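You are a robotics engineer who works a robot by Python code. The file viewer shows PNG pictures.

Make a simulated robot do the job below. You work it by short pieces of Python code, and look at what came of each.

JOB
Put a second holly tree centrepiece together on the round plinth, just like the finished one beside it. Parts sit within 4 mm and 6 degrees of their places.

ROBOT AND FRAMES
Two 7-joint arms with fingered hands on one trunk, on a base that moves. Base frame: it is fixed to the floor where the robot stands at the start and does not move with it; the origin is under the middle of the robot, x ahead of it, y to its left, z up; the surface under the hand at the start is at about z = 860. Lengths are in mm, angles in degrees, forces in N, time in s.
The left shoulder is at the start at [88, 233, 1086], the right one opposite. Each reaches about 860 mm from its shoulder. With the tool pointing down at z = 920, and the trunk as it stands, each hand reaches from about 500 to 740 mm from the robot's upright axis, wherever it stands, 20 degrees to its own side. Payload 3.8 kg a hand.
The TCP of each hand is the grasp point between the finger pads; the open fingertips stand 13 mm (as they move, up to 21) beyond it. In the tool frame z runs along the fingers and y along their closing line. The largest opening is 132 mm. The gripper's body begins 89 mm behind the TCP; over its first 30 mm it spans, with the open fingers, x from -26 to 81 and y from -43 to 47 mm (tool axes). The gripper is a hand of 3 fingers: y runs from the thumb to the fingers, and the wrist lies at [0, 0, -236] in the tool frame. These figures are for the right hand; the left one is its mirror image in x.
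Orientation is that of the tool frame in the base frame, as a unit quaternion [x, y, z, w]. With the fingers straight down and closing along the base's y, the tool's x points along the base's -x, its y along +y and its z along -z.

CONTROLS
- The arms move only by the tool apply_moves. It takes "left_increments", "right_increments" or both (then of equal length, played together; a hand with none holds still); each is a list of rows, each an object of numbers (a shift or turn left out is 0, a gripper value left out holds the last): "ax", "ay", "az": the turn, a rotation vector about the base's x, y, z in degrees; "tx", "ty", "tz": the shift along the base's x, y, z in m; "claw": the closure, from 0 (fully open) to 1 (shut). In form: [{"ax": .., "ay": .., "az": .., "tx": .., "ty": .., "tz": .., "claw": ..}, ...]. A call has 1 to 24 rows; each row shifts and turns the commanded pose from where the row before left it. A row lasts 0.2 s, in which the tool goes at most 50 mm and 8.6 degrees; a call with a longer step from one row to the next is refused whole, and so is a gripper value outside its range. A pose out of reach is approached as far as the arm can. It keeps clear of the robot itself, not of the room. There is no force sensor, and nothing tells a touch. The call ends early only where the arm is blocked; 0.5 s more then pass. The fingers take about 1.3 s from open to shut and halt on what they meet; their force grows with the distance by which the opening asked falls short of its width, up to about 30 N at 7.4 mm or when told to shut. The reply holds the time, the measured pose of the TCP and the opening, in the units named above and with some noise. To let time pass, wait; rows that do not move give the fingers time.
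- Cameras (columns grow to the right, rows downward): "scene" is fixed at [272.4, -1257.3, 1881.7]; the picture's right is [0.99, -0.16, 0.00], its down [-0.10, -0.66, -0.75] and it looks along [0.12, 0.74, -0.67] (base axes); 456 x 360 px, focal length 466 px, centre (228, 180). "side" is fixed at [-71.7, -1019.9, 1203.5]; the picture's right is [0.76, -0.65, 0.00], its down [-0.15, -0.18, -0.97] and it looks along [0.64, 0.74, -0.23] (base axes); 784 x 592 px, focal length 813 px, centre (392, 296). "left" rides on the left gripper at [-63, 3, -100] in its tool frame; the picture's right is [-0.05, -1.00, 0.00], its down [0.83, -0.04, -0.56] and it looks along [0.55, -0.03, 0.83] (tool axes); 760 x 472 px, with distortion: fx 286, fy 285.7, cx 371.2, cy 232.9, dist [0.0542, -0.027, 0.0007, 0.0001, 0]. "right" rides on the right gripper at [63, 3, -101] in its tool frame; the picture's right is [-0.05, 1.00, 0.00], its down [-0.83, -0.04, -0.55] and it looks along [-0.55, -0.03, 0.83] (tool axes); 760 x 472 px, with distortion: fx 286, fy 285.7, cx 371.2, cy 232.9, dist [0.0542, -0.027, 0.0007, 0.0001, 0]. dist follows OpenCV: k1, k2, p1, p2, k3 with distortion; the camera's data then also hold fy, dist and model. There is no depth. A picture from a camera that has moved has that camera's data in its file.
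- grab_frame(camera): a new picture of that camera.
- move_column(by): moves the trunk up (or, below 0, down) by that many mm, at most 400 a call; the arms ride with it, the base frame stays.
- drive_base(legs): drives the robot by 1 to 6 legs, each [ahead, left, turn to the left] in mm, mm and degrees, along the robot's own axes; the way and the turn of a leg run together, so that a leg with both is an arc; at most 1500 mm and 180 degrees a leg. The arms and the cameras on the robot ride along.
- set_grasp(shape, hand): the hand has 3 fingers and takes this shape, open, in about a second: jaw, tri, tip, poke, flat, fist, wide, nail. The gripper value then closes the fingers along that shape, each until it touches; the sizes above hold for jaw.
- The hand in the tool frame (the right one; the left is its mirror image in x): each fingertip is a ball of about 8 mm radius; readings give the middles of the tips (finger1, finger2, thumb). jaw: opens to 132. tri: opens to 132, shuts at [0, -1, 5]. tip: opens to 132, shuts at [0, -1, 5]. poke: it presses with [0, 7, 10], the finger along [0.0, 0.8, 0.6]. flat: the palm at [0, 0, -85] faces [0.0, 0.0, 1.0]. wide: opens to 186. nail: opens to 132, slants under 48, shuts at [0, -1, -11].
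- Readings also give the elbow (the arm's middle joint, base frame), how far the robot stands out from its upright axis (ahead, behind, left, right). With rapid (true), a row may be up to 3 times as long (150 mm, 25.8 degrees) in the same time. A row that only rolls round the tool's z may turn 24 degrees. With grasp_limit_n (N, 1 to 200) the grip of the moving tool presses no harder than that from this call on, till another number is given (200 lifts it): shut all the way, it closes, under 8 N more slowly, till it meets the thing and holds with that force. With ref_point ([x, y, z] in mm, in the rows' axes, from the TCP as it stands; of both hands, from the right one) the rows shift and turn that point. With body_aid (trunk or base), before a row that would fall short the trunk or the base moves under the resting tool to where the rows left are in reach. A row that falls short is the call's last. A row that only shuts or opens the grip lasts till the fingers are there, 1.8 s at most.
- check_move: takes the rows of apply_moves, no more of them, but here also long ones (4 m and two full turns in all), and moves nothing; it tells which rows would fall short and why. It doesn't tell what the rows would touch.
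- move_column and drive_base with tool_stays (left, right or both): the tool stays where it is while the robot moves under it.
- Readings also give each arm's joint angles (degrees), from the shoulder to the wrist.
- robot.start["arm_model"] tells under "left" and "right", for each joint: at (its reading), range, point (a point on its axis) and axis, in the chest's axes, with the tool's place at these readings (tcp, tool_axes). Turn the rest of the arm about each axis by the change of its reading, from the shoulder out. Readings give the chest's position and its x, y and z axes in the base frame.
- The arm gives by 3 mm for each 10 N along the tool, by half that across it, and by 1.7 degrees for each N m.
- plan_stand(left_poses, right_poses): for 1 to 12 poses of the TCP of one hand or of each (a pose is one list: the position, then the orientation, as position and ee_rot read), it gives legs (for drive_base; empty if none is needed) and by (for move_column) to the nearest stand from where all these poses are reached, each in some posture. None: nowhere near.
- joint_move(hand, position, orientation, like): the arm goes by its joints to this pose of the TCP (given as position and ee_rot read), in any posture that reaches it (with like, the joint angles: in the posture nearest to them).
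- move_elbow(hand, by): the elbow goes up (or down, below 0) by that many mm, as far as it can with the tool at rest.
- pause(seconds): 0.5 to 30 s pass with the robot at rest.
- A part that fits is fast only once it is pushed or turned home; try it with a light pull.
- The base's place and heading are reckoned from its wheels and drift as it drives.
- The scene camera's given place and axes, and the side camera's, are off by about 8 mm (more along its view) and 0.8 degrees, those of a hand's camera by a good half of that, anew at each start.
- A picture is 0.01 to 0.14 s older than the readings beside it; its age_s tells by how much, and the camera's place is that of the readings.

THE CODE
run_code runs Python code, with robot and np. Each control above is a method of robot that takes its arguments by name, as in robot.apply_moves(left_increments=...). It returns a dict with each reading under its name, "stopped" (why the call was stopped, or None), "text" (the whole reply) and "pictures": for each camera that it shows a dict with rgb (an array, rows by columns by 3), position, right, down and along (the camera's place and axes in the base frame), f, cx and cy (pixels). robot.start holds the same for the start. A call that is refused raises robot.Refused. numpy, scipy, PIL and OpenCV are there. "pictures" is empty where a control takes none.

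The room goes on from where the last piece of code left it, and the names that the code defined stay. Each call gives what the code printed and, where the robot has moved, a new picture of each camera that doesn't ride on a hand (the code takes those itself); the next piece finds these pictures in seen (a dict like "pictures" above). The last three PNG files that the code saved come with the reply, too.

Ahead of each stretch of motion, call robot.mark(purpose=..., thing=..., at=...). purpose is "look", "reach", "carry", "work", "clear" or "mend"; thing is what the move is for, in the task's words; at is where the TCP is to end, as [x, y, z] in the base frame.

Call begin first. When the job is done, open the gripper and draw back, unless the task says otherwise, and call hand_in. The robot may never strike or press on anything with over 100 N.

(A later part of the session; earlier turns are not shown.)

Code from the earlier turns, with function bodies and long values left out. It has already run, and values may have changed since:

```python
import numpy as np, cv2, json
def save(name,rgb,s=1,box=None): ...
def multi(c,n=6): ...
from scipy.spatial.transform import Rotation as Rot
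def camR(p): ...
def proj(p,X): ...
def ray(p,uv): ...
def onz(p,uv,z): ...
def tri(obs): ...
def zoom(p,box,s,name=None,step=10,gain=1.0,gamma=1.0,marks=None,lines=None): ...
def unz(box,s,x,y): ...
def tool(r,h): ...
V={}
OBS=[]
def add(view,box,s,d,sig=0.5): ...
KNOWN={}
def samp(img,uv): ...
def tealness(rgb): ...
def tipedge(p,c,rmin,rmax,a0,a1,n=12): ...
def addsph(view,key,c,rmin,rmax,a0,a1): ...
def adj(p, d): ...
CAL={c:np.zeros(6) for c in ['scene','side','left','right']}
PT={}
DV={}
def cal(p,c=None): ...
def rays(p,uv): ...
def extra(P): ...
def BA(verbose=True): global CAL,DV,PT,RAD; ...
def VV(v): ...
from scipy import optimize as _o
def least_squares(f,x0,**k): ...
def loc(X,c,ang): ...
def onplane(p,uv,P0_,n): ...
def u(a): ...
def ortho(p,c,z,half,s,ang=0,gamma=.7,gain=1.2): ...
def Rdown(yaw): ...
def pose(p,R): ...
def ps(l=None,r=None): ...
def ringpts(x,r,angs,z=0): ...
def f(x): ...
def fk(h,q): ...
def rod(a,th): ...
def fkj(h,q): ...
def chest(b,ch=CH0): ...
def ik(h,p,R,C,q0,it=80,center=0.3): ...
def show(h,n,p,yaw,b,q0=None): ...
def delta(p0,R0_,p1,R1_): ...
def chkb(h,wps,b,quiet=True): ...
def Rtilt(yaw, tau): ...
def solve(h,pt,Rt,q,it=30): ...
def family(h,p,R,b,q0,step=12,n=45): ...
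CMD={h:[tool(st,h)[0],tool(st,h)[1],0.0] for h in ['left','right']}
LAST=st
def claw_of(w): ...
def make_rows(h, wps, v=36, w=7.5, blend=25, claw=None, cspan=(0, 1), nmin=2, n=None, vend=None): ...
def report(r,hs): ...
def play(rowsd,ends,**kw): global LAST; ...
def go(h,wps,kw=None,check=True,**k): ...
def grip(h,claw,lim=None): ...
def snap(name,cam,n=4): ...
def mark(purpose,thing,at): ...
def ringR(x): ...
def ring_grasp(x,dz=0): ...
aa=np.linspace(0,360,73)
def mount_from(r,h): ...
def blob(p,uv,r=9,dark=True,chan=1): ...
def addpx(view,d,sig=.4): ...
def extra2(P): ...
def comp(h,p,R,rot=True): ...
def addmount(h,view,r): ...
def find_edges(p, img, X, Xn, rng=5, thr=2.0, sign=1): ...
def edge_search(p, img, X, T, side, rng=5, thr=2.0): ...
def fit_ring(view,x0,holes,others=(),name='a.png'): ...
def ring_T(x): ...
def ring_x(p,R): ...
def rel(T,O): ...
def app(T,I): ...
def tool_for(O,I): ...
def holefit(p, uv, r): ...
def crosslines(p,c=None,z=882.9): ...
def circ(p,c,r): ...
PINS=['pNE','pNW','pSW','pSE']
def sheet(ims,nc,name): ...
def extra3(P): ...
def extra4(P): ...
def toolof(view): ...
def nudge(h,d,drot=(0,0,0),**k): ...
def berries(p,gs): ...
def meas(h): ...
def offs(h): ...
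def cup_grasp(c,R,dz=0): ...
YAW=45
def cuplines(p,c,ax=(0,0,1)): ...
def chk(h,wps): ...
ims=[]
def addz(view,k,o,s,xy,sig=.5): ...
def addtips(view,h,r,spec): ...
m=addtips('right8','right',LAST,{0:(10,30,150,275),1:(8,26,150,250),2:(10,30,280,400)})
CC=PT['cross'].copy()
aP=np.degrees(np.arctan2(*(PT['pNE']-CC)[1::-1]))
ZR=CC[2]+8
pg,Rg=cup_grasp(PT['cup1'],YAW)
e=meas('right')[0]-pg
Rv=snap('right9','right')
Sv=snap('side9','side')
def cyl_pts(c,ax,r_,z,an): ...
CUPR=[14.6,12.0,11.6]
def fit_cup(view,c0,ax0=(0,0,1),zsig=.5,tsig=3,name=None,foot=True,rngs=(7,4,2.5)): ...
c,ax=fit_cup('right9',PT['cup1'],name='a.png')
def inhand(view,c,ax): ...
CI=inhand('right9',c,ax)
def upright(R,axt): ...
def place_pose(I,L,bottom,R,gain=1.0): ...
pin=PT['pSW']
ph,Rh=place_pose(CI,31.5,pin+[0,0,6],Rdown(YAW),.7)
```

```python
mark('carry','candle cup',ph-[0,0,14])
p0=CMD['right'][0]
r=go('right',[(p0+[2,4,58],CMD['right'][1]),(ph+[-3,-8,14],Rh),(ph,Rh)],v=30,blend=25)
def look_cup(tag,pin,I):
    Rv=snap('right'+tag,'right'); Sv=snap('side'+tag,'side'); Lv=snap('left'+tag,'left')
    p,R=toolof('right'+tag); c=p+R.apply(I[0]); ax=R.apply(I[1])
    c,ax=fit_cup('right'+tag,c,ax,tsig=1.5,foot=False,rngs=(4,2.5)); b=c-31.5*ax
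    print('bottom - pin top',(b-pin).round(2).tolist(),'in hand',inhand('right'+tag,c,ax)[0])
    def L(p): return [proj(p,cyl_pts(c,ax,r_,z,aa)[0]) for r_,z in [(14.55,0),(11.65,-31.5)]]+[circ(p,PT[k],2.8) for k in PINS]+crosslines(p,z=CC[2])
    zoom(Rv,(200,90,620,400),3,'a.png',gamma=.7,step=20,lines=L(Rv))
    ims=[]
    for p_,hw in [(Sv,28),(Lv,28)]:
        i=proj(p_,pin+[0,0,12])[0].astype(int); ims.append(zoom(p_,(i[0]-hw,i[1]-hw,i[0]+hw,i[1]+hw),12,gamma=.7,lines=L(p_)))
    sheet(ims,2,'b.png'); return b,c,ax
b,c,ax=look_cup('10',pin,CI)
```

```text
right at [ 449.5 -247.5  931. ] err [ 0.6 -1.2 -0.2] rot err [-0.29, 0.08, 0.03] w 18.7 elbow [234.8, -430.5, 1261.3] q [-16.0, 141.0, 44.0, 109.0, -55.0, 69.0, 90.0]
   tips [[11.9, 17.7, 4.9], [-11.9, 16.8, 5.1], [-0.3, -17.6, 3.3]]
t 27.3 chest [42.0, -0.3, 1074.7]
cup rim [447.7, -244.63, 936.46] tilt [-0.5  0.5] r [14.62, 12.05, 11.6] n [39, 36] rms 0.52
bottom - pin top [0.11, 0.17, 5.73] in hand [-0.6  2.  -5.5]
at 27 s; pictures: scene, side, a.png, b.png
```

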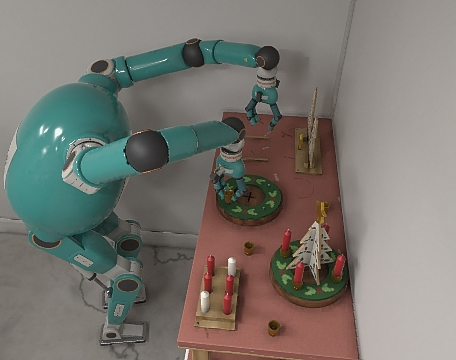

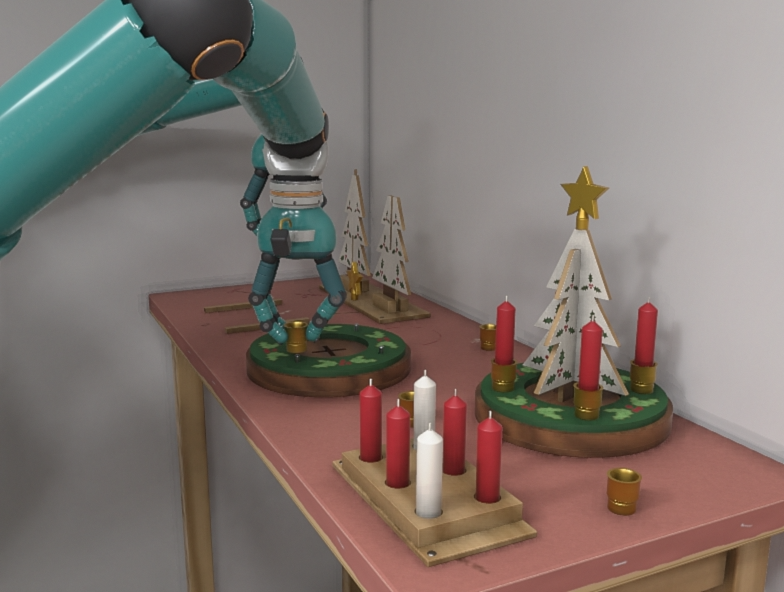

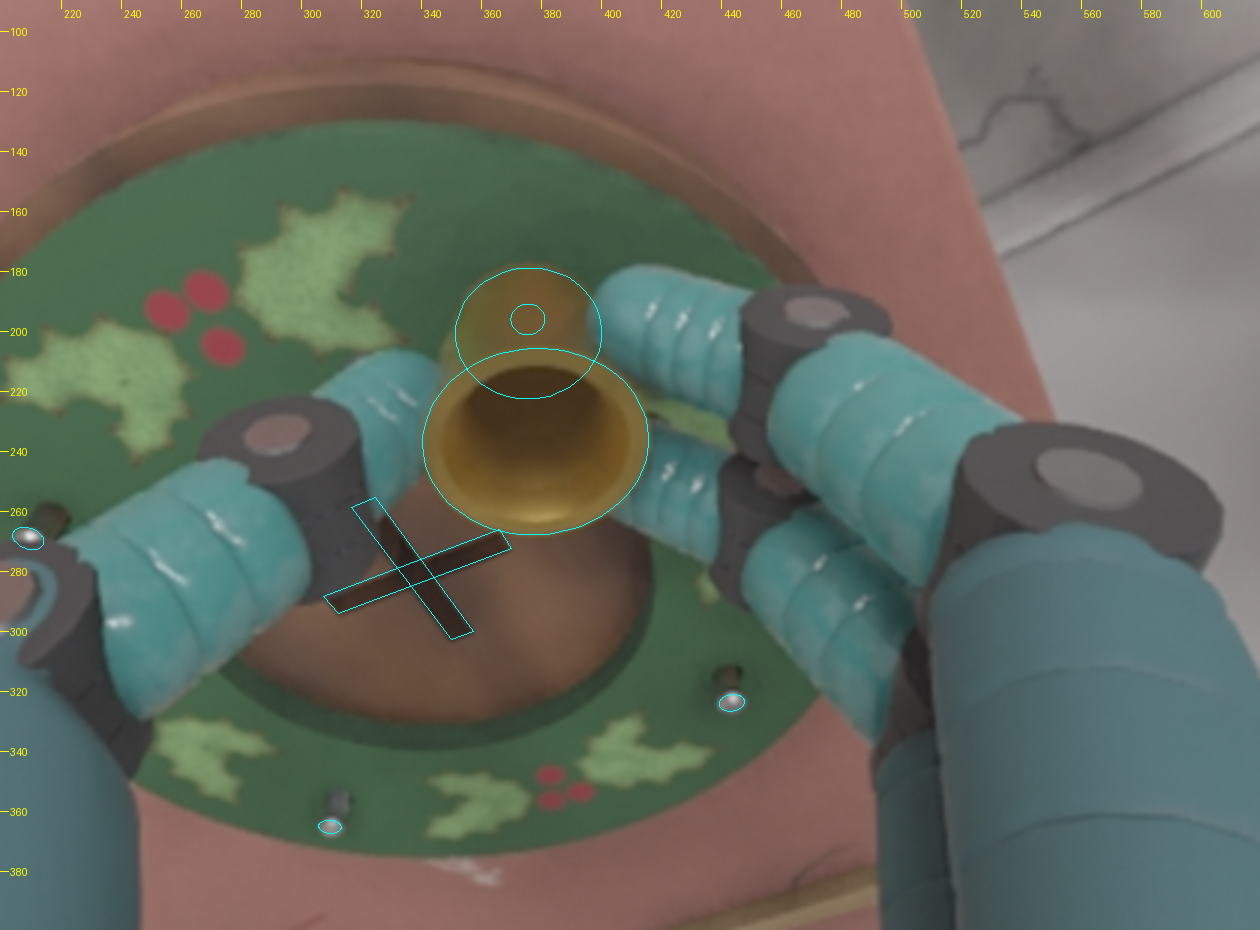

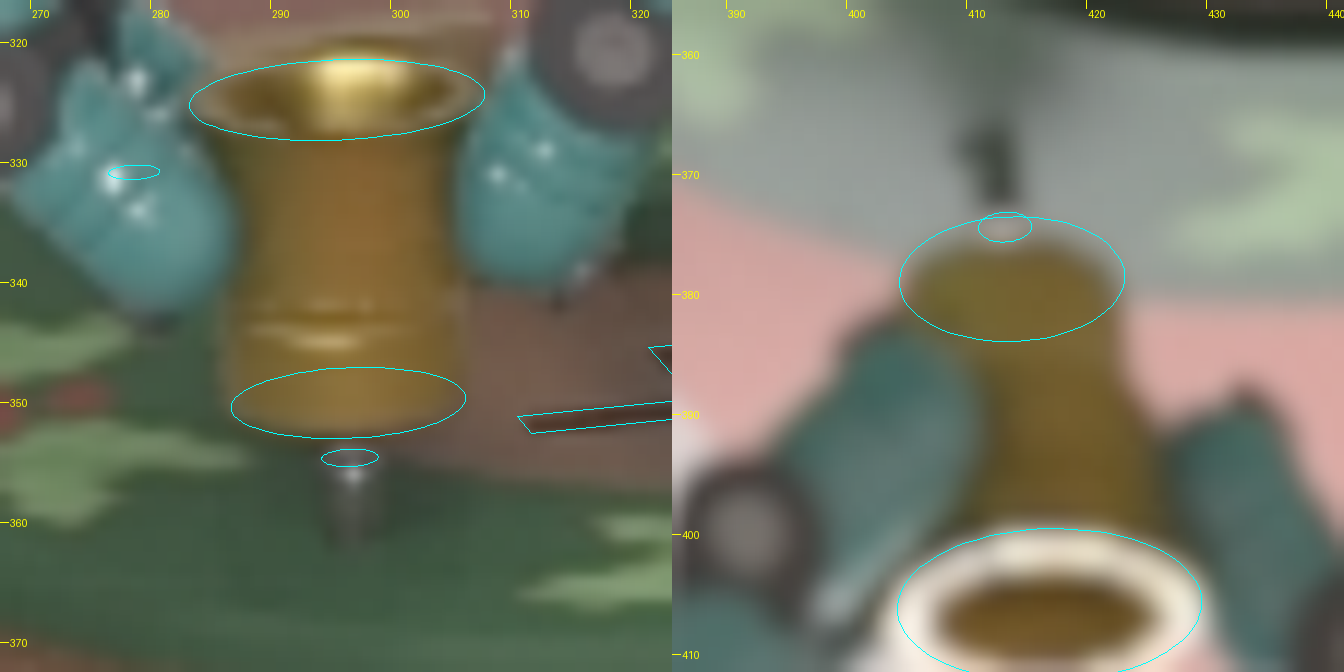

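```python
r=nudge('right',(-0.1,-0.2,-16),v=4.5)
b,c,ax=look_cup('11',pin,CI); print('bottom z - ring top',b[2]-ZR,'offs',offs('right')[0])
```

```text
right at [ 449.6 -246.2  917.2] err [0.8 0.3 2. ] rot err [-0.19, 0.13, -0.08] w 19.0 elbow [240.4, -437.2, 1250.8] q [-20.0, 141.0, 47.0, 109.0, -58.0, 68.0, 91.0]
   tips [[11.9, 17.7, 4.9], [-11.9, 16.8, 5.1], [-0.3, -17.6, 3.3]]
t 28.7 chest [41.8, 0.0, 1075.1]
cup rim [450.6, -244.78, 922.12] tilt [-0.9  0.3] r [14.69, 12.11, 11.6] n [39, 36] rms 0.54
bottom - pin top [3.23, 0.09, -8.6] in hand [-0.8  2.  -5.5]
bottom z - ring top -0.585012734220868 offs [ 2.6 -0.2  1.3]
at 29 s; pictures: scene, side, a.png, b.png
```

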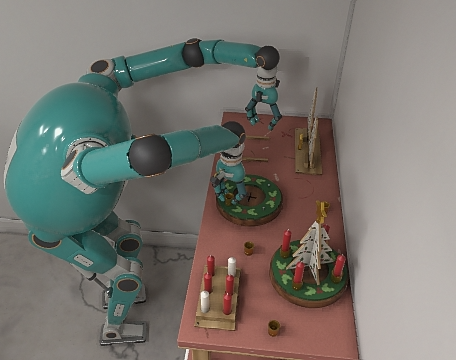

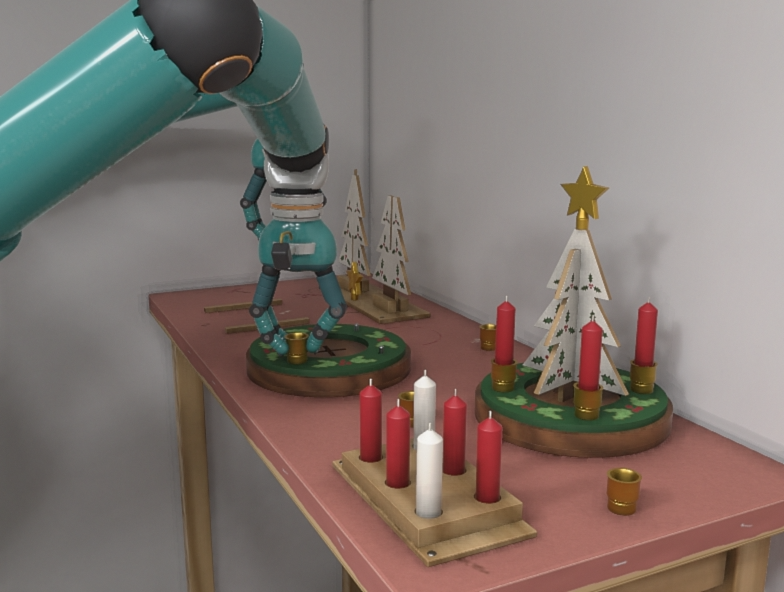

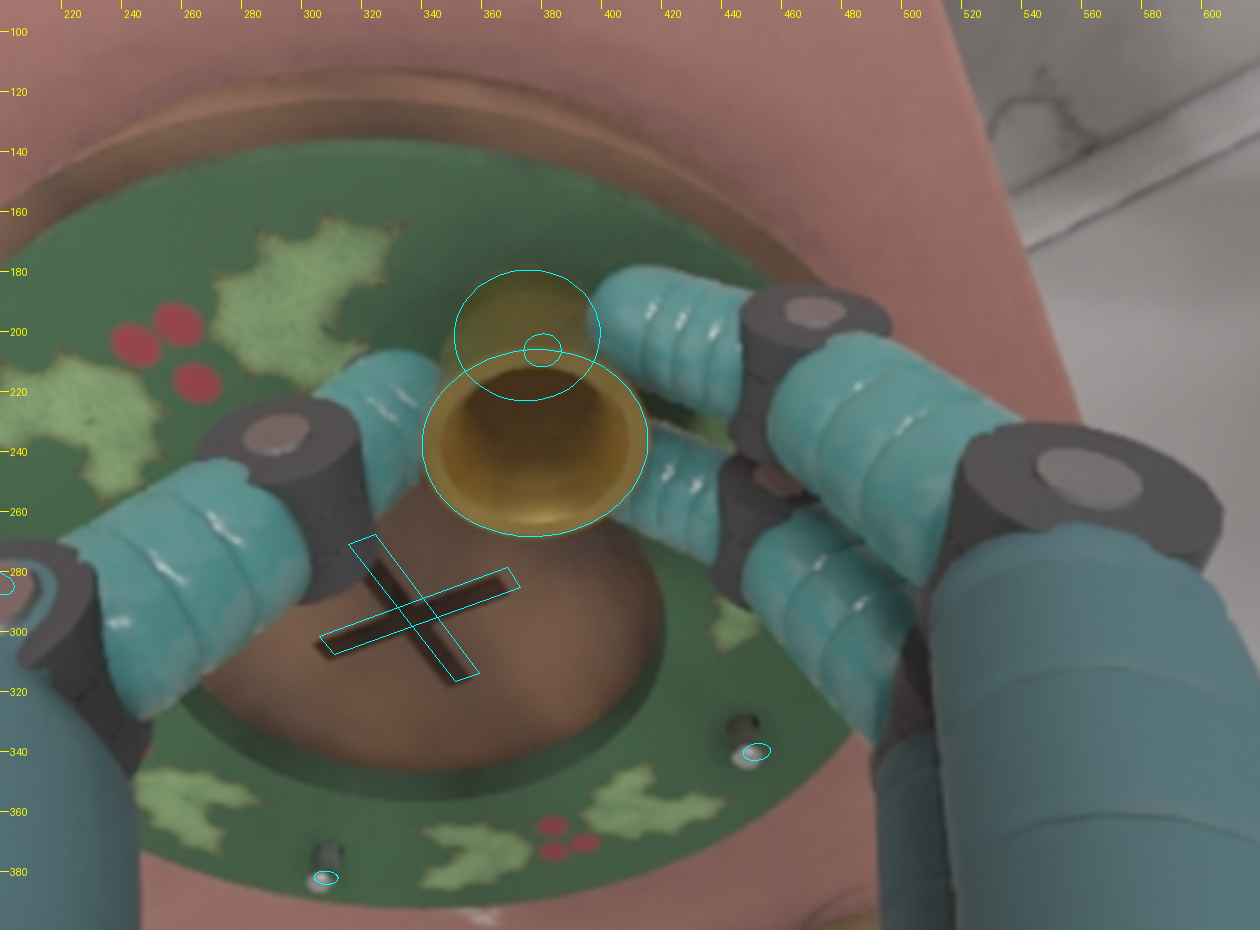

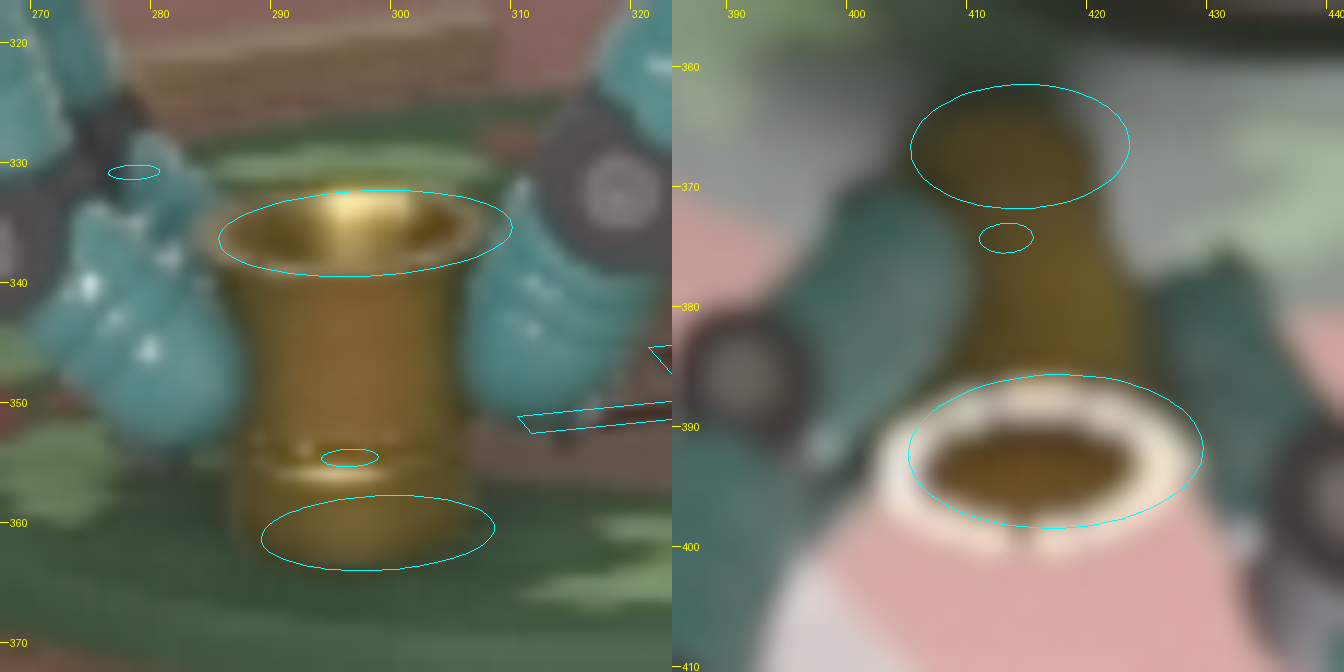

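```python
mark('work','candle cup',CMD['right'][0])
def sidecrop(X,hw=24,s=10,cam='side',**k):
    p=snap('_t',cam); i=proj(p,X)[0].astype(int); return zoom(p,(i[0]-hw,i[1]-hw,i[0]+hw,i[1]+hw),s,gamma=.7,**k)
ims=[sidecrop(pin+[0,0,8])]
r=nudge('right',(0,0,-2.5),v=2); ims.append(sidecrop(pin+[0,0,8]))
r=nudge('right',(0,0,7),v=3); ims.append(sidecrop(pin+[0,0,8]))
sheet(ims,3,'a.png')
```

```text
right at [ 451.  -246.8  914.3] err [ 2.2 -0.3  1.6] rot err [0.01, -0.04, -0.08] w 19.0 elbow [240.4, -437.2, 1250.8] q [-20.0, 141.0, 47.0, 109.0, -58.0, 68.0, 91.0]
   tips [[11.9, 17.7, 4.9], [-11.9, 16.8, 5.1], [-0.3, -17.6, 3.3]]
t 29.2 chest [41.6, 0.1, 1075.1]
right at [ 449.4 -247.   917.7] err [ 0.6 -0.5 -2. ] rot err [-0.13, 0.28, -0.08] w 19.0 elbow [238.8, -436.8, 1251.4] q [-19.0, 140.0, 47.0, 109.0, -58.0, 68.0, 91.0]
   tips [[11.9, 17.7, 4.9], [-11.9, 16.8, 5.1], [-0.3, -17.6, 3.3]]
t 30.5 chest [42.2, -0.3, 1075.0]
at 30 s; pictures: scene, side, a.png
```

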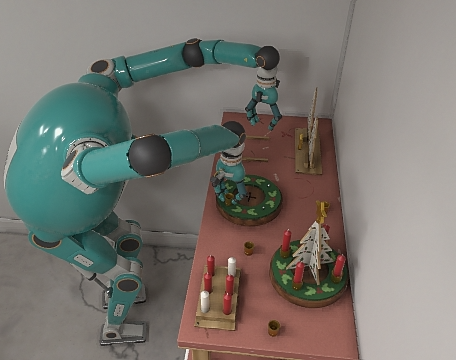

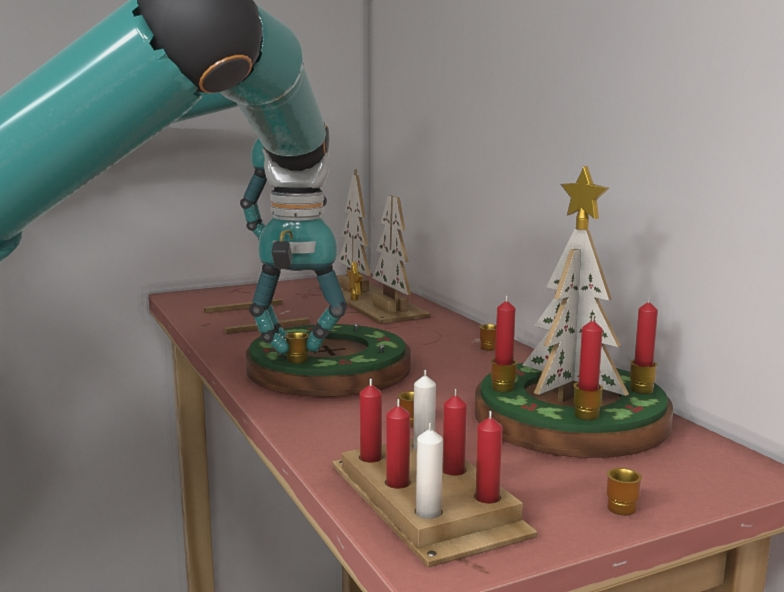

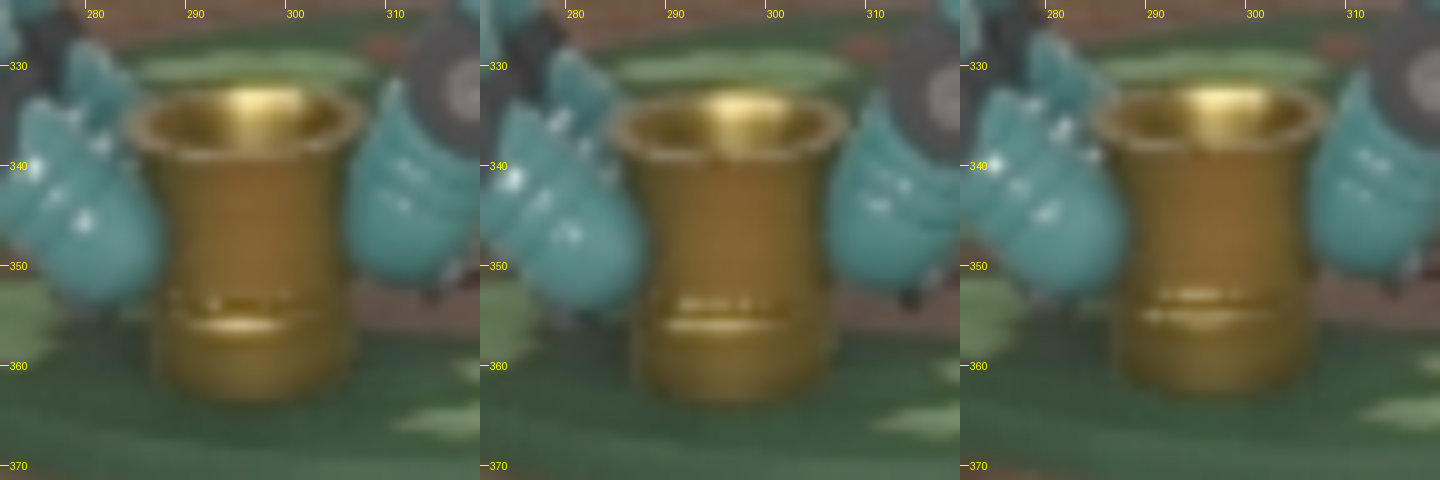

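```python
r=nudge('right',(0,0,-4),v=3)
mark('clear','candle cup',CMD['right'][0]+[0,0,40])
r=grip('right',claw_of(46))
pg,Rg=cup_grasp(PT['cup2'],YAW)
mark('reach','candle cup',pg)
p0=CMD['right'][0]
r=go('right',[(p0+[0,0,45],CMD['right'][1]),(pg+[-3,12,68],Rg),(pg+[0,0,36],Rg)],v=36,blend=25)
Rv=snap('right12','right'); Sv=snap('side12','side')
c2,ax=fit_cup('right12',PT['cup2'],tsig=.3,name='a.png'); print(c2-PT['cup2'])
cupP=np.r_[pin[:2],ZR+31.5]
i=proj(Sv,pin)[0].astype(int); zoom(Sv,(i[0]-60,i[1]-40,i[0]+60,i[1]+30),10,'b.png',gamma=.7,lines=cuplines(Sv,cupP))
Lv=snap('left12','left'); i=proj(Lv,pin)[0].astype(int); zoom(Lv,(i[0]-60,i[1]-40,i[0]+60,i[1]+40),8,'c.png',gamma=.7,lines=cuplines(Lv,cupP))
```

```text
right at [ 450.3 -247.4  916.2] err [ 1.5 -0.9  0.5] rot err [-0.19, 0.13, 0.03] w 19.0 elbow [241.5, -435.2, 1249.9] q [-20.0, 141.0, 47.0, 109.0, -58.0, 68.0, 91.0]
   tips [[11.9, 17.7, 4.9], [-12.1, 15.6, 5.4], [-0.3, -17.6, 3.3]]
t 31.1 chest [41.8, -0.4, 1075.1]
right at [ 450.4 -247.   915.7] err [ 1.6 -0.5 -0. ] rot err [-0.29, 0.08, -0.18] w 45.0 elbow [239.1, -435.5, 1249.9] q [-20.0, 141.0, 47.0, 109.0, -58.0, 68.0, 91.0]
   tips [[12.3, 29.9, 4.7], [-12.1, 29.9, 4.6], [0.7, -32.1, 4.2]]
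t 32.5 chest [41.9, -0.2, 1075.0]
right at [ 479.3 -419.7  921.2] err [ 0.3 -1.   1.1] rot err [0.27, 0.24, -0.08] w 44.8 elbow [196.6, -496.0, 1211.4] q [-20.0, 126.0, 40.0, 93.0, -62.0, 76.0, 65.0]
   tips [[12.3, 29.9, 4.7], [-12.1, 29.9, 4.6], [0.7, -32.1, 4.2]]
t 34.6 chest [41.8, -0.3, 1075.4]
cup rim [478.02, -416.08, 890.19] tilt [0.2 0.1] r [14.44, 11.87, 11.63] n [38, 36, 18] rms 0.48
[0.4 1.2 0. ]
at 35 s; pictures: scene, side, a.png, b.png, c.png
```

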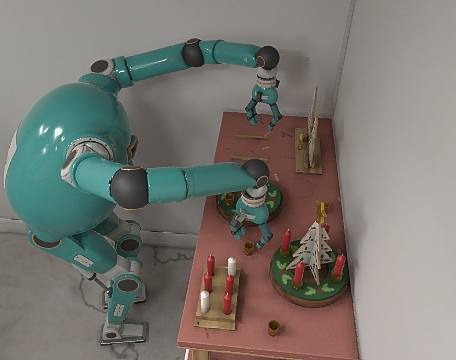

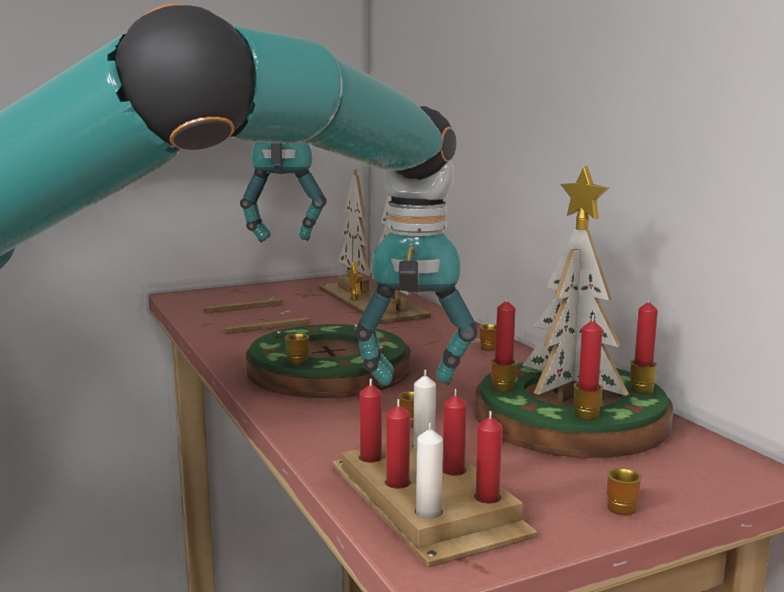

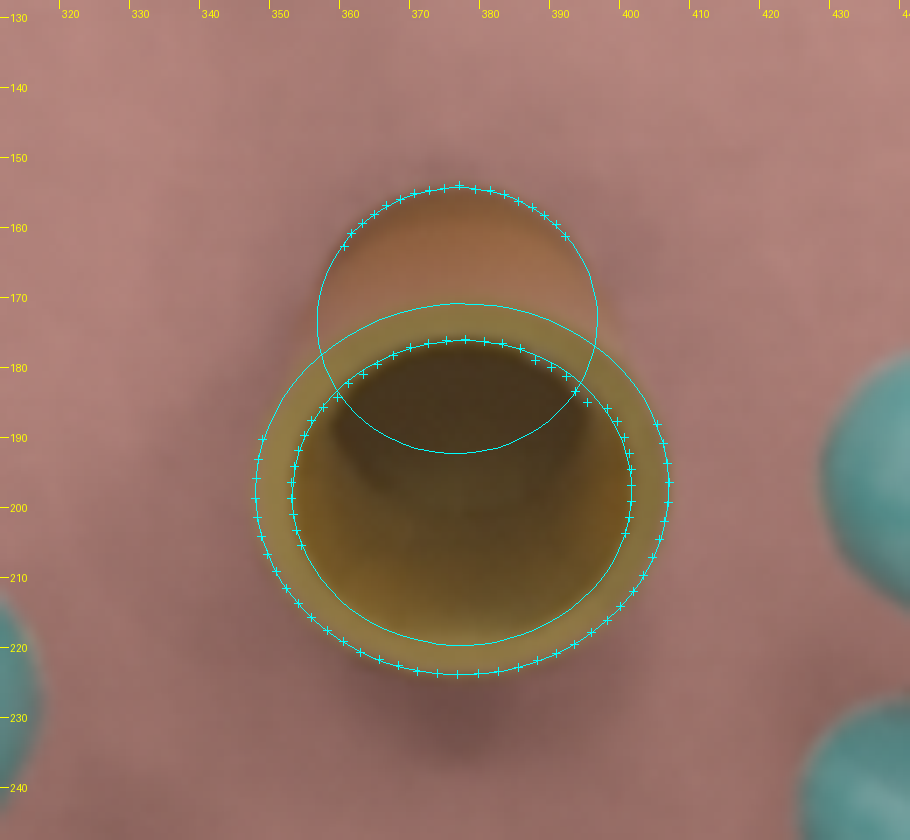

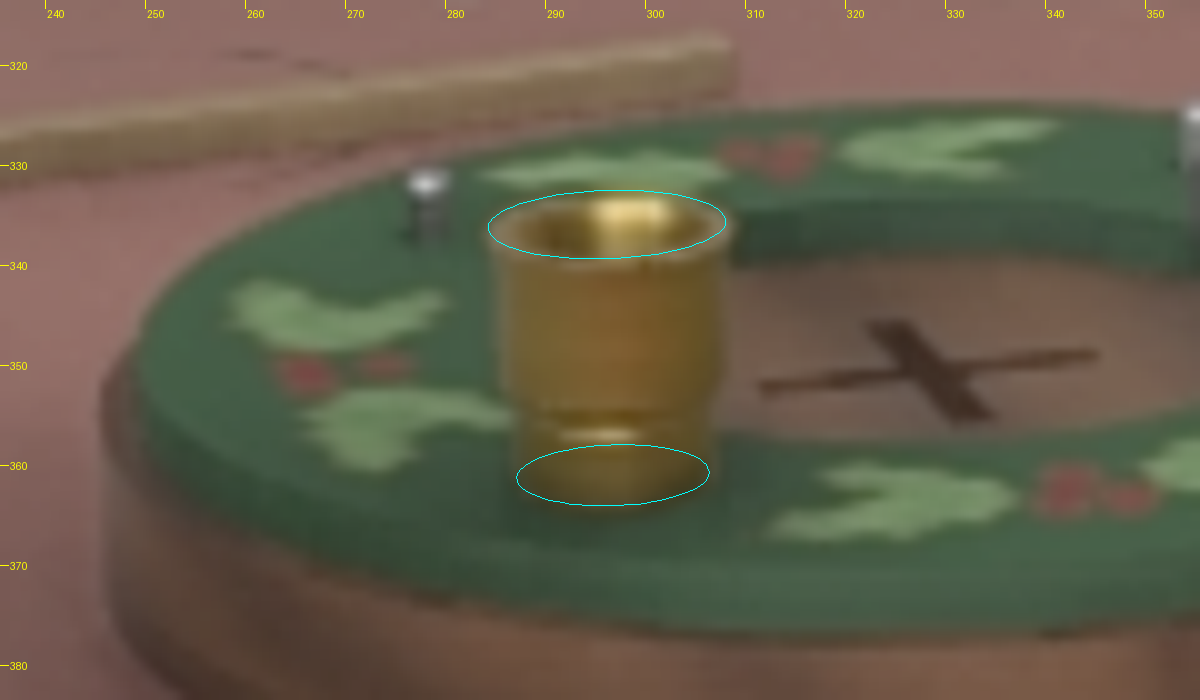

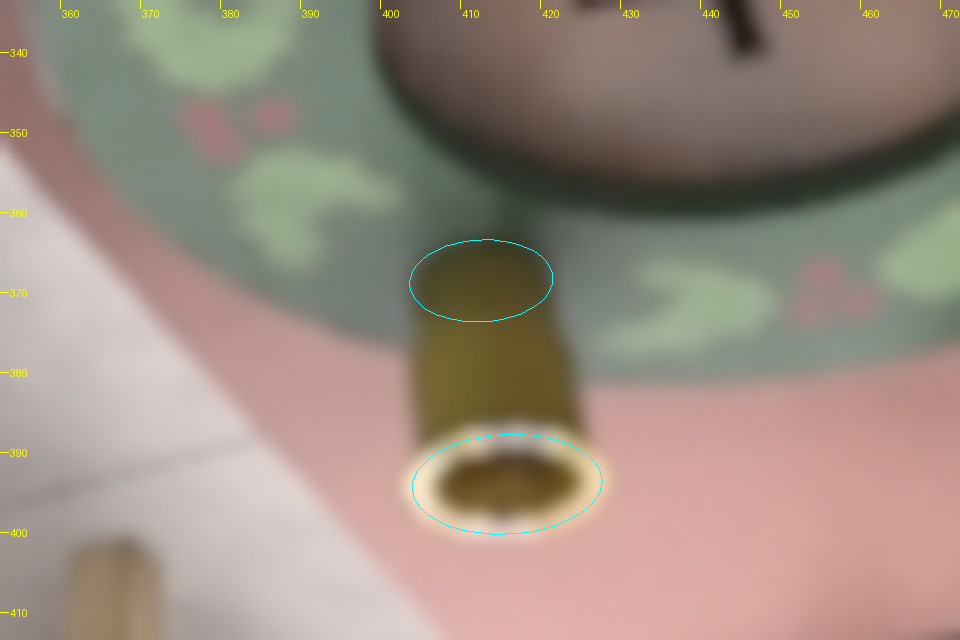

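```python
from scipy import ndimage as ndi
def redblobs(p,zplane,maxr=9):
    rgb=p['rgb']; Rr=(rgb[...,0]-rgb[...,1])/(rgb.sum(2)+1); out=[]
    lab,n=ndi.label(Rr>0.10); 
    for i,sl in enumerate(ndi.find_objects(lab)):
        m=lab[sl]==i+1
        if m.sum()<12 or m.sum()>900: continue
        ys,xs=np.nonzero(m); ys=ys+sl[0].start; xs=xs+sl[1].start
        if xs.min()<2 or ys.min()<2 or xs.max()>rgb.shape[1]-3 or ys.max()>rgb.shape[0]-3: continue
        Xs=np.array([p['position']+d*(zplane-p['position'][2])/d[2] for d in rays(p,np.c_[xs,ys])])
        X=onz(p,(xs.mean(),ys.mean()),zplane); ev=np.sqrt(np.linalg.eigvalsh(np.cov(Xs[:,:2].T)))*2
        if 60<np.linalg.norm((X-CC)[:2])<92 and ev[0]>2.2 and ev[1]<4.6 and ev[1]/ev[0]<1.25: out.append((np.array([xs.mean(),ys.mean()]),X,ev))
    return out
for v in ['right8','right10','right11','right12']:
    print(v)
    for uv,X,ev in redblobs(VV(v),ZR): print('  ',uv,loc(X,CC,aP-45),ev)
pg,Rg=cup_grasp(c2,YAW)
r=go('right',[comp('right',pg,Rg,rot=False)],v=18)
e=meas('right')[0]-pg; print('err',e)
if np.linalg.norm(e)<3.5: r=grip('right',1.0,lim=20)
Rv=snap('right13','right'); p,R=toolof('right13')
c,ax=fit_cup('right13',p+R.apply([0,1.9,0])+[0,0,c2[2]-p[2]],name='a.png'); CI=inhand('right13',c,ax); print(CI)
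```

```text
right8
   [382.6 328.1] [ -0.7 -68.9 891.2] [3.6 4.1]
   [503.8 357.1] [-70.1   0.3 891.2] [3.7 4.3]
   [344.  397.5] [ 68.8   0.5 891.2] [3.5 3.8]
right10
   [273.9 205.1] [ -0.5 -68.4 891.2] [3.9 3.9]
   [382.9 348.2] [ -0.9  69.9 891.2] [3.6 4.3]
right11
   [265.4 217.3] [  1.6 -68.3 891.2] [3.8 3.9]
   [383.6 364.9] [  1.5  70.3 891.2] [3.7 4.3]
right12
   [447.5 405. ] [ 67.7   0.1 891.2] [3.5 4.3]
right at [ 481.  -418.5  883.9] err [ 1.5 -0.9 -0.5] rot err [0.12, 0.3, -0.08] w 44.8 elbow [203.2, -493.6, 1205.1] q [-26.0, 127.0, 41.0, 94.0, -63.0, 71.0, 66.0]
   tips [[12.3, 29.9, 4.7], [-12.1, 29.9, 4.6], [0.7, -32.1, 4.2]]
t 35.7 chest [39.6, 0.9, 1074.5]
err [0.9 0.7 0.2]
right at [ 481.1 -418.3  883.8] err [ 1.6 -0.7 -0.6] rot err [0.17, 0.19, -0.08] w 18.6 elbow [203.2, -493.6, 1205.1] q [-26.0, 127.0, 41.0, 94.0, -63.0, 71.0, 66.0]
   tips [[12.4, 17.5, 5.7], [-11.4, 16.9, 4.5], [-0.8, -17.8, 3.9]]
t 37.2 chest [39.8, 0.8, 1074.5]
cup rim [479.79, -414.34, 890.89] tilt [0.1 1.5] r [14.66, 12.09, 11.66] n [39, 36, 19] rms 0.49
(array([-1.1,  2. , -6.7]), array([-0.,  0., -1.]))
at 37 s; pictures: scene, side, a.png
```

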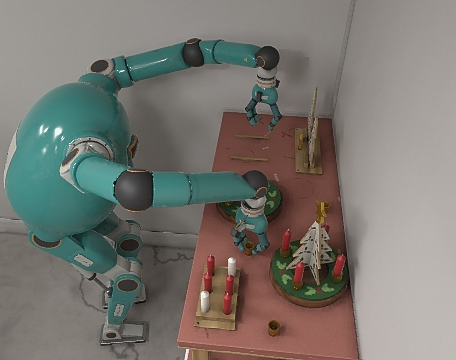

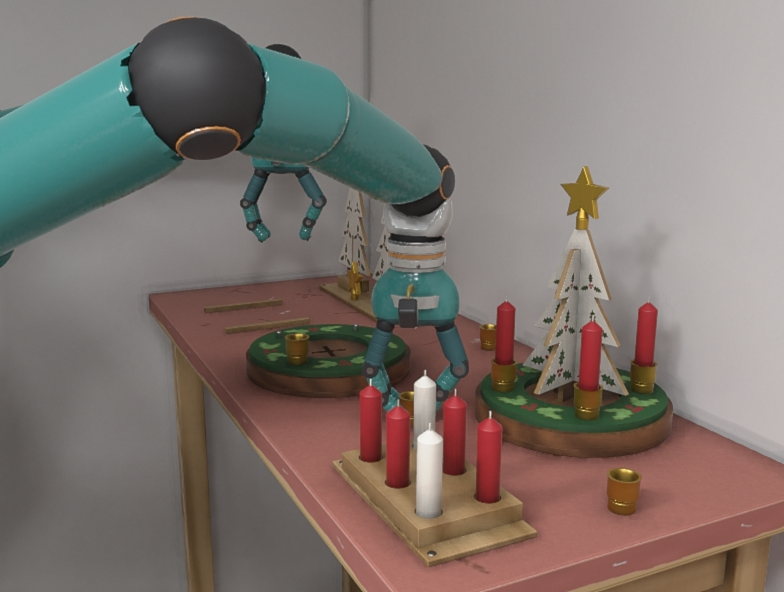

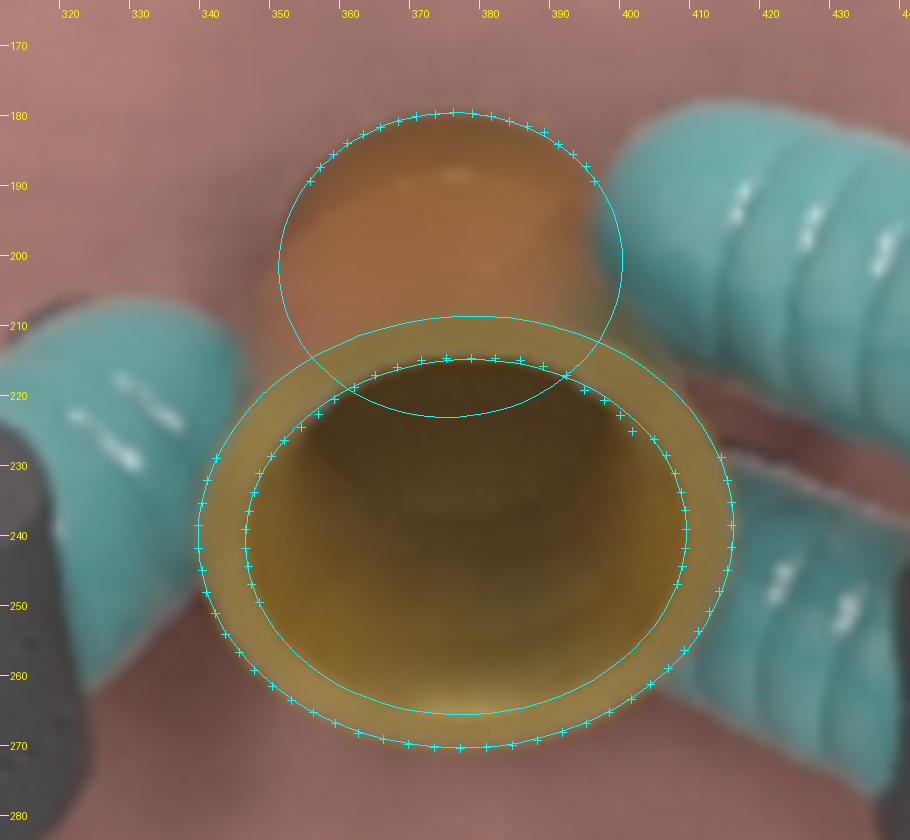

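```python
BER=[(-0.6,-68.6),(-0.9,69.9),(-70.0,0.4),(68.5,0.6)]
def register(view,cross=True,verbose=True,prior=(1.5,1.5,.8,.15,.15,.15)):
    DV[view]=np.zeros(6); d=np.zeros(6); base=VV(view); Rc=camR(base); ex,ey=u(aP-45),u(aP+45)
    def W(d): return adj(V[view],CAL[V[view]['cam']]+np.r_[Rc@d[:3],Rc@d[3:]])
    Lm=base['rgb'][...,0]; rgb=base['rgb']
    bl=redblobs(base,ZR); B=[]
    for uv,X,ev in bl:
        for a,b in BER:
            Y=np.r_[CC[:2],ZR]+a*ex+b*ey
            if np.linalg.norm(X-Y)<5: B.append((Y,uv))
    Xs=[];Ts=[];Ss=[]
    for k in range(4):
        a,b=u(aP-45+90*k),u(aP+45+90*k)
        for t in np.arange(6,21,2.):
            for s in (1,-1): Xs.append(CC+t*a+s*3.05*b); Ts.append(a); Ss.append(-s*b)
    Xs,Ts,Ss=map(np.array,(Xs,Ts,Ss))
    for it,rng in enumerate((None,4,2.5)):
        p=W(d); ok=np.zeros(len(Xs),bool); e=n=np.zeros((len(Xs),2))
        if cross and rng:
            e,n,ok,_=edge_search(p,Lm,Xs,Ts,Ss,rng,4); o=samp(rgb,e-3*n); ok&=(o[:,0]>o[:,1]*1.08)&(o[:,1]<o[:,2]*1.6)
        def f(d):
            p=W(d); r=list(d/np.array(prior))
            for Y,uv in B: r+=list((proj(p,Y)[0]-uv)/.6)
            if ok.any(): r+=list(((proj(p,Xs[ok])-e[ok])*n[ok]).sum(1)/.7)
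            return np.array(r)
        s=_o.least_squares(f,d,loss='soft_l1'); d=s.x
    DV[view]=np.r_[Rc@d[:3],Rc@d[3:]]
    if verbose: print('register',view,d.round(2).tolist(),'berries',len(B),'edges',ok.sum(),'rms',np.sqrt((s.fun[6:]**2).mean()).round(2) if len(s.fun)>6 else None)
    return d
def toolreg(view):
    # tool pose that goes with the registered camera
    p,R=toolof(view); a=cal(V[view]); b=VV(view); dR=Rot.from_matrix(camR(b).T@camR(a))
    return b['position']+dR.apply(p-a['position']),dR*R
def inhand(view,c,ax):
    p,R=toolreg(view); return R.inv().apply(c-p),R.inv().apply(ax)
for v in ['right8','right10','right11']: register(v)
CUPR=[14.5,11.95,11.63]
import inspect
def fit_cup(view,c0,ax0=(0,0,1),zsig=.5,tsig=3,name=None,foot=True,rngs=(7,4,2.5)):
    p=VV(view); rgb=p['rgb']; Y=rgb[...,1]-rgb[...,2]; Lm=rgb.mean(2); ax0=np.array(ax0,float)/ax0[2]
    x=np.r_[c0,ax0[:2],CUPR]; an=np.arange(0,360,6.)
    for rng in rngs:
        E=[]; ax=[x[3],x[4],1]
        X,C,T=cyl_pts(x[:3],ax,x[5],0,an); tc=p['position']-x[:3]; tc[2]=0; tc/=np.linalg.norm(tc); near=C@tc
        e,n,ok,_=edge_search(p,Y,X,T,C,rng,3); ok&=near<0.45; E.append((5,0,an[ok],e[ok],n[ok]))
        X,C,T=cyl_pts(x[:3],ax,x[6],0,an)
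        e,n,ok,_=edge_search(p,Lm,X,T,-C,rng,3); ok&=near>-0.3; E.append((6,0,an[ok],e[ok],n[ok]))
        if foot:
            X,C,T=cyl_pts(x[:3],ax,x[7],-31.5,an)
            e,n,ok,_=edge_search(p,Y,X,T,C,rng,3); ok&=near>0.55; E.append((7,-31.5,an[ok],e[ok],n[ok]))
        def f(y):
            r=[]
            for i,z,a,e,n in E:
                if len(a): r+=list(((proj(p,cyl_pts(y[:3],[y[3],y[4],1],y[i],z,a)[0])-e)*n).sum(1)/.6)
            return np.array(r+[(y[2]-c0[2])/zsig]+list(np.degrees(y[3:5]-ax0[:2])/tsig)+list((y[5:]-CUPR)/.08))
        s=_o.least_squares(f,x,loss='soft_l1'); x=s.x
    ax=np.array([x[3],x[4],1]); ax/=np.linalg.norm(ax)
    print('cup rim',x[:3].round(2).tolist(),'tilt',np.degrees(x[3:5]).round(1),'r',x[5:].round(2).tolist(),'n',[len(e[2]) for e in E],'rms',np.sqrt((s.fun**2).mean()).round(2))
    if name:
        c=proj(p,x[:3]-12*ax)[0].astype(int)
        zoom(p,(c[0]-65,c[1]-60,c[0]+65,c[1]+60),7,name,gamma=.7,lines=[proj(p,cyl_pts(x[:3],ax,x[i],z,aa)[0]) for i,z in [(5,0),(6,0),(7,-31.5)]],marks=np.vstack([e[3] for e in E]))
    return x[:3],ax
c,ax=fit_cup('right13',c,zsig=1.0); CI=inhand('right13',c,ax); print(CI)
def look_cup(tag,pin,I):
    snap('right'+tag,'right'); register('right'+tag); Rv=VV('right'+tag); Sv=snap('side'+tag,'side'); Lv=snap('left'+tag,'left')
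    p,R=toolreg('right'+tag); c=p+R.apply(I[0]); ax=R.apply(I[1])
    c,ax=fit_cup('right'+tag,c,ax,zsig=.3,tsig=1.0,foot=False,rngs=(4,2.5)); b=c-31.5*ax
    print('bottom - pin top',(b-pin).round(2).tolist(),'in hand',inhand('right'+tag,c,ax)[0])
    def L(p): return [proj(p,cyl_pts(c,ax,r_,z,aa)[0]) for r_,z in [(14.55,0),(11.65,-31.5)]]+[circ(p,PT[k],2.8) for k in PINS]+crosslines(p,z=CC[2])
    zoom(Rv,(160,90,660,420),3,'a.png',gamma=.7,step=20,lines=L(Rv))
    ims=[]
    for p_,hw in [(Sv,28),(Lv,28)]:
        i=proj(p_,pin+[0,0,12])[0].astype(int); ims.append(zoom(p_,(i[0]-hw,i[1]-hw,i[0]+hw,i[1]+hw),12,gamma=.7,lines=L(p_)))
    sheet(ims,2,'b.png'); return b,c,ax
pin=PT['pSE']
ph,Rh=place_pose(CI,31.5,pin+[0,0,6],Rdown(YAW),.7); print(ph)
mark('carry','candle cup',ph-[0,0,14])
p0=CMD['right'][0]
r=go('right',[(p0+[2,4,58],CMD['right'][1]),(ph+[-3,-8,14],Rh),(ph,Rh)],v=30,blend=25)
if r: b,c,ax=look_cup('14',pin,CI)
```

```text
register right8 [0.23, 0.53, -0.32, -0.04, 0.05, 0.02] berries 3 edges 64 rms 0.22
register right10 [-0.01, -0.26, -0.35, -0.01, 0.05, -0.01] berries 2 edges 54 rms 0.41
register right11 [-1.74, 0.34, -0.64, -0.0, 0.1, 0.04] berries 2 edges 60 rms 0.36
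cup rim [479.38, -414.73, 891.68] tilt [-0.2  1.2] r [14.5, 11.96, 11.64] n [39, 36, 19] rms 0.46
(array([-0.5,  2. , -7.5]), array([-0.,  0., -1.]))
[ 547.9 -285.3  929.1]
right at [ 548.8 -283.8  927.7] err [ 0.9  1.5 -1.4] rot err [-0.08, -0.02, -0.08] w 18.6 elbow [288.0, -410.9, 1223.9] q [-35.0, 147.0, 57.0, 81.0, -56.0, 76.0, 74.0]
   tips [[12.2, 17.0, 5.5], [-11.4, 16.9, 4.5], [0.6, -16.3, 4.4]]
t 39.4 chest [41.8, 0.1, 1074.9]
register right14 [1.38, 1.64, -0.3, -0.01, 0.02, -0.09] berries 2 edges 18 rms 0.46
cup rim [548.57, -280.85, 935.09] tilt [-0.8  0.6] r [14.54, 11.97, 11.63] n [39, 36] rms 0.39
bottom - pin top [2.12, 2.71, 4.42] in hand [-0.6  2.3 -7.7]
at 39 s; pictures: scene, side, a.png, b.png
```

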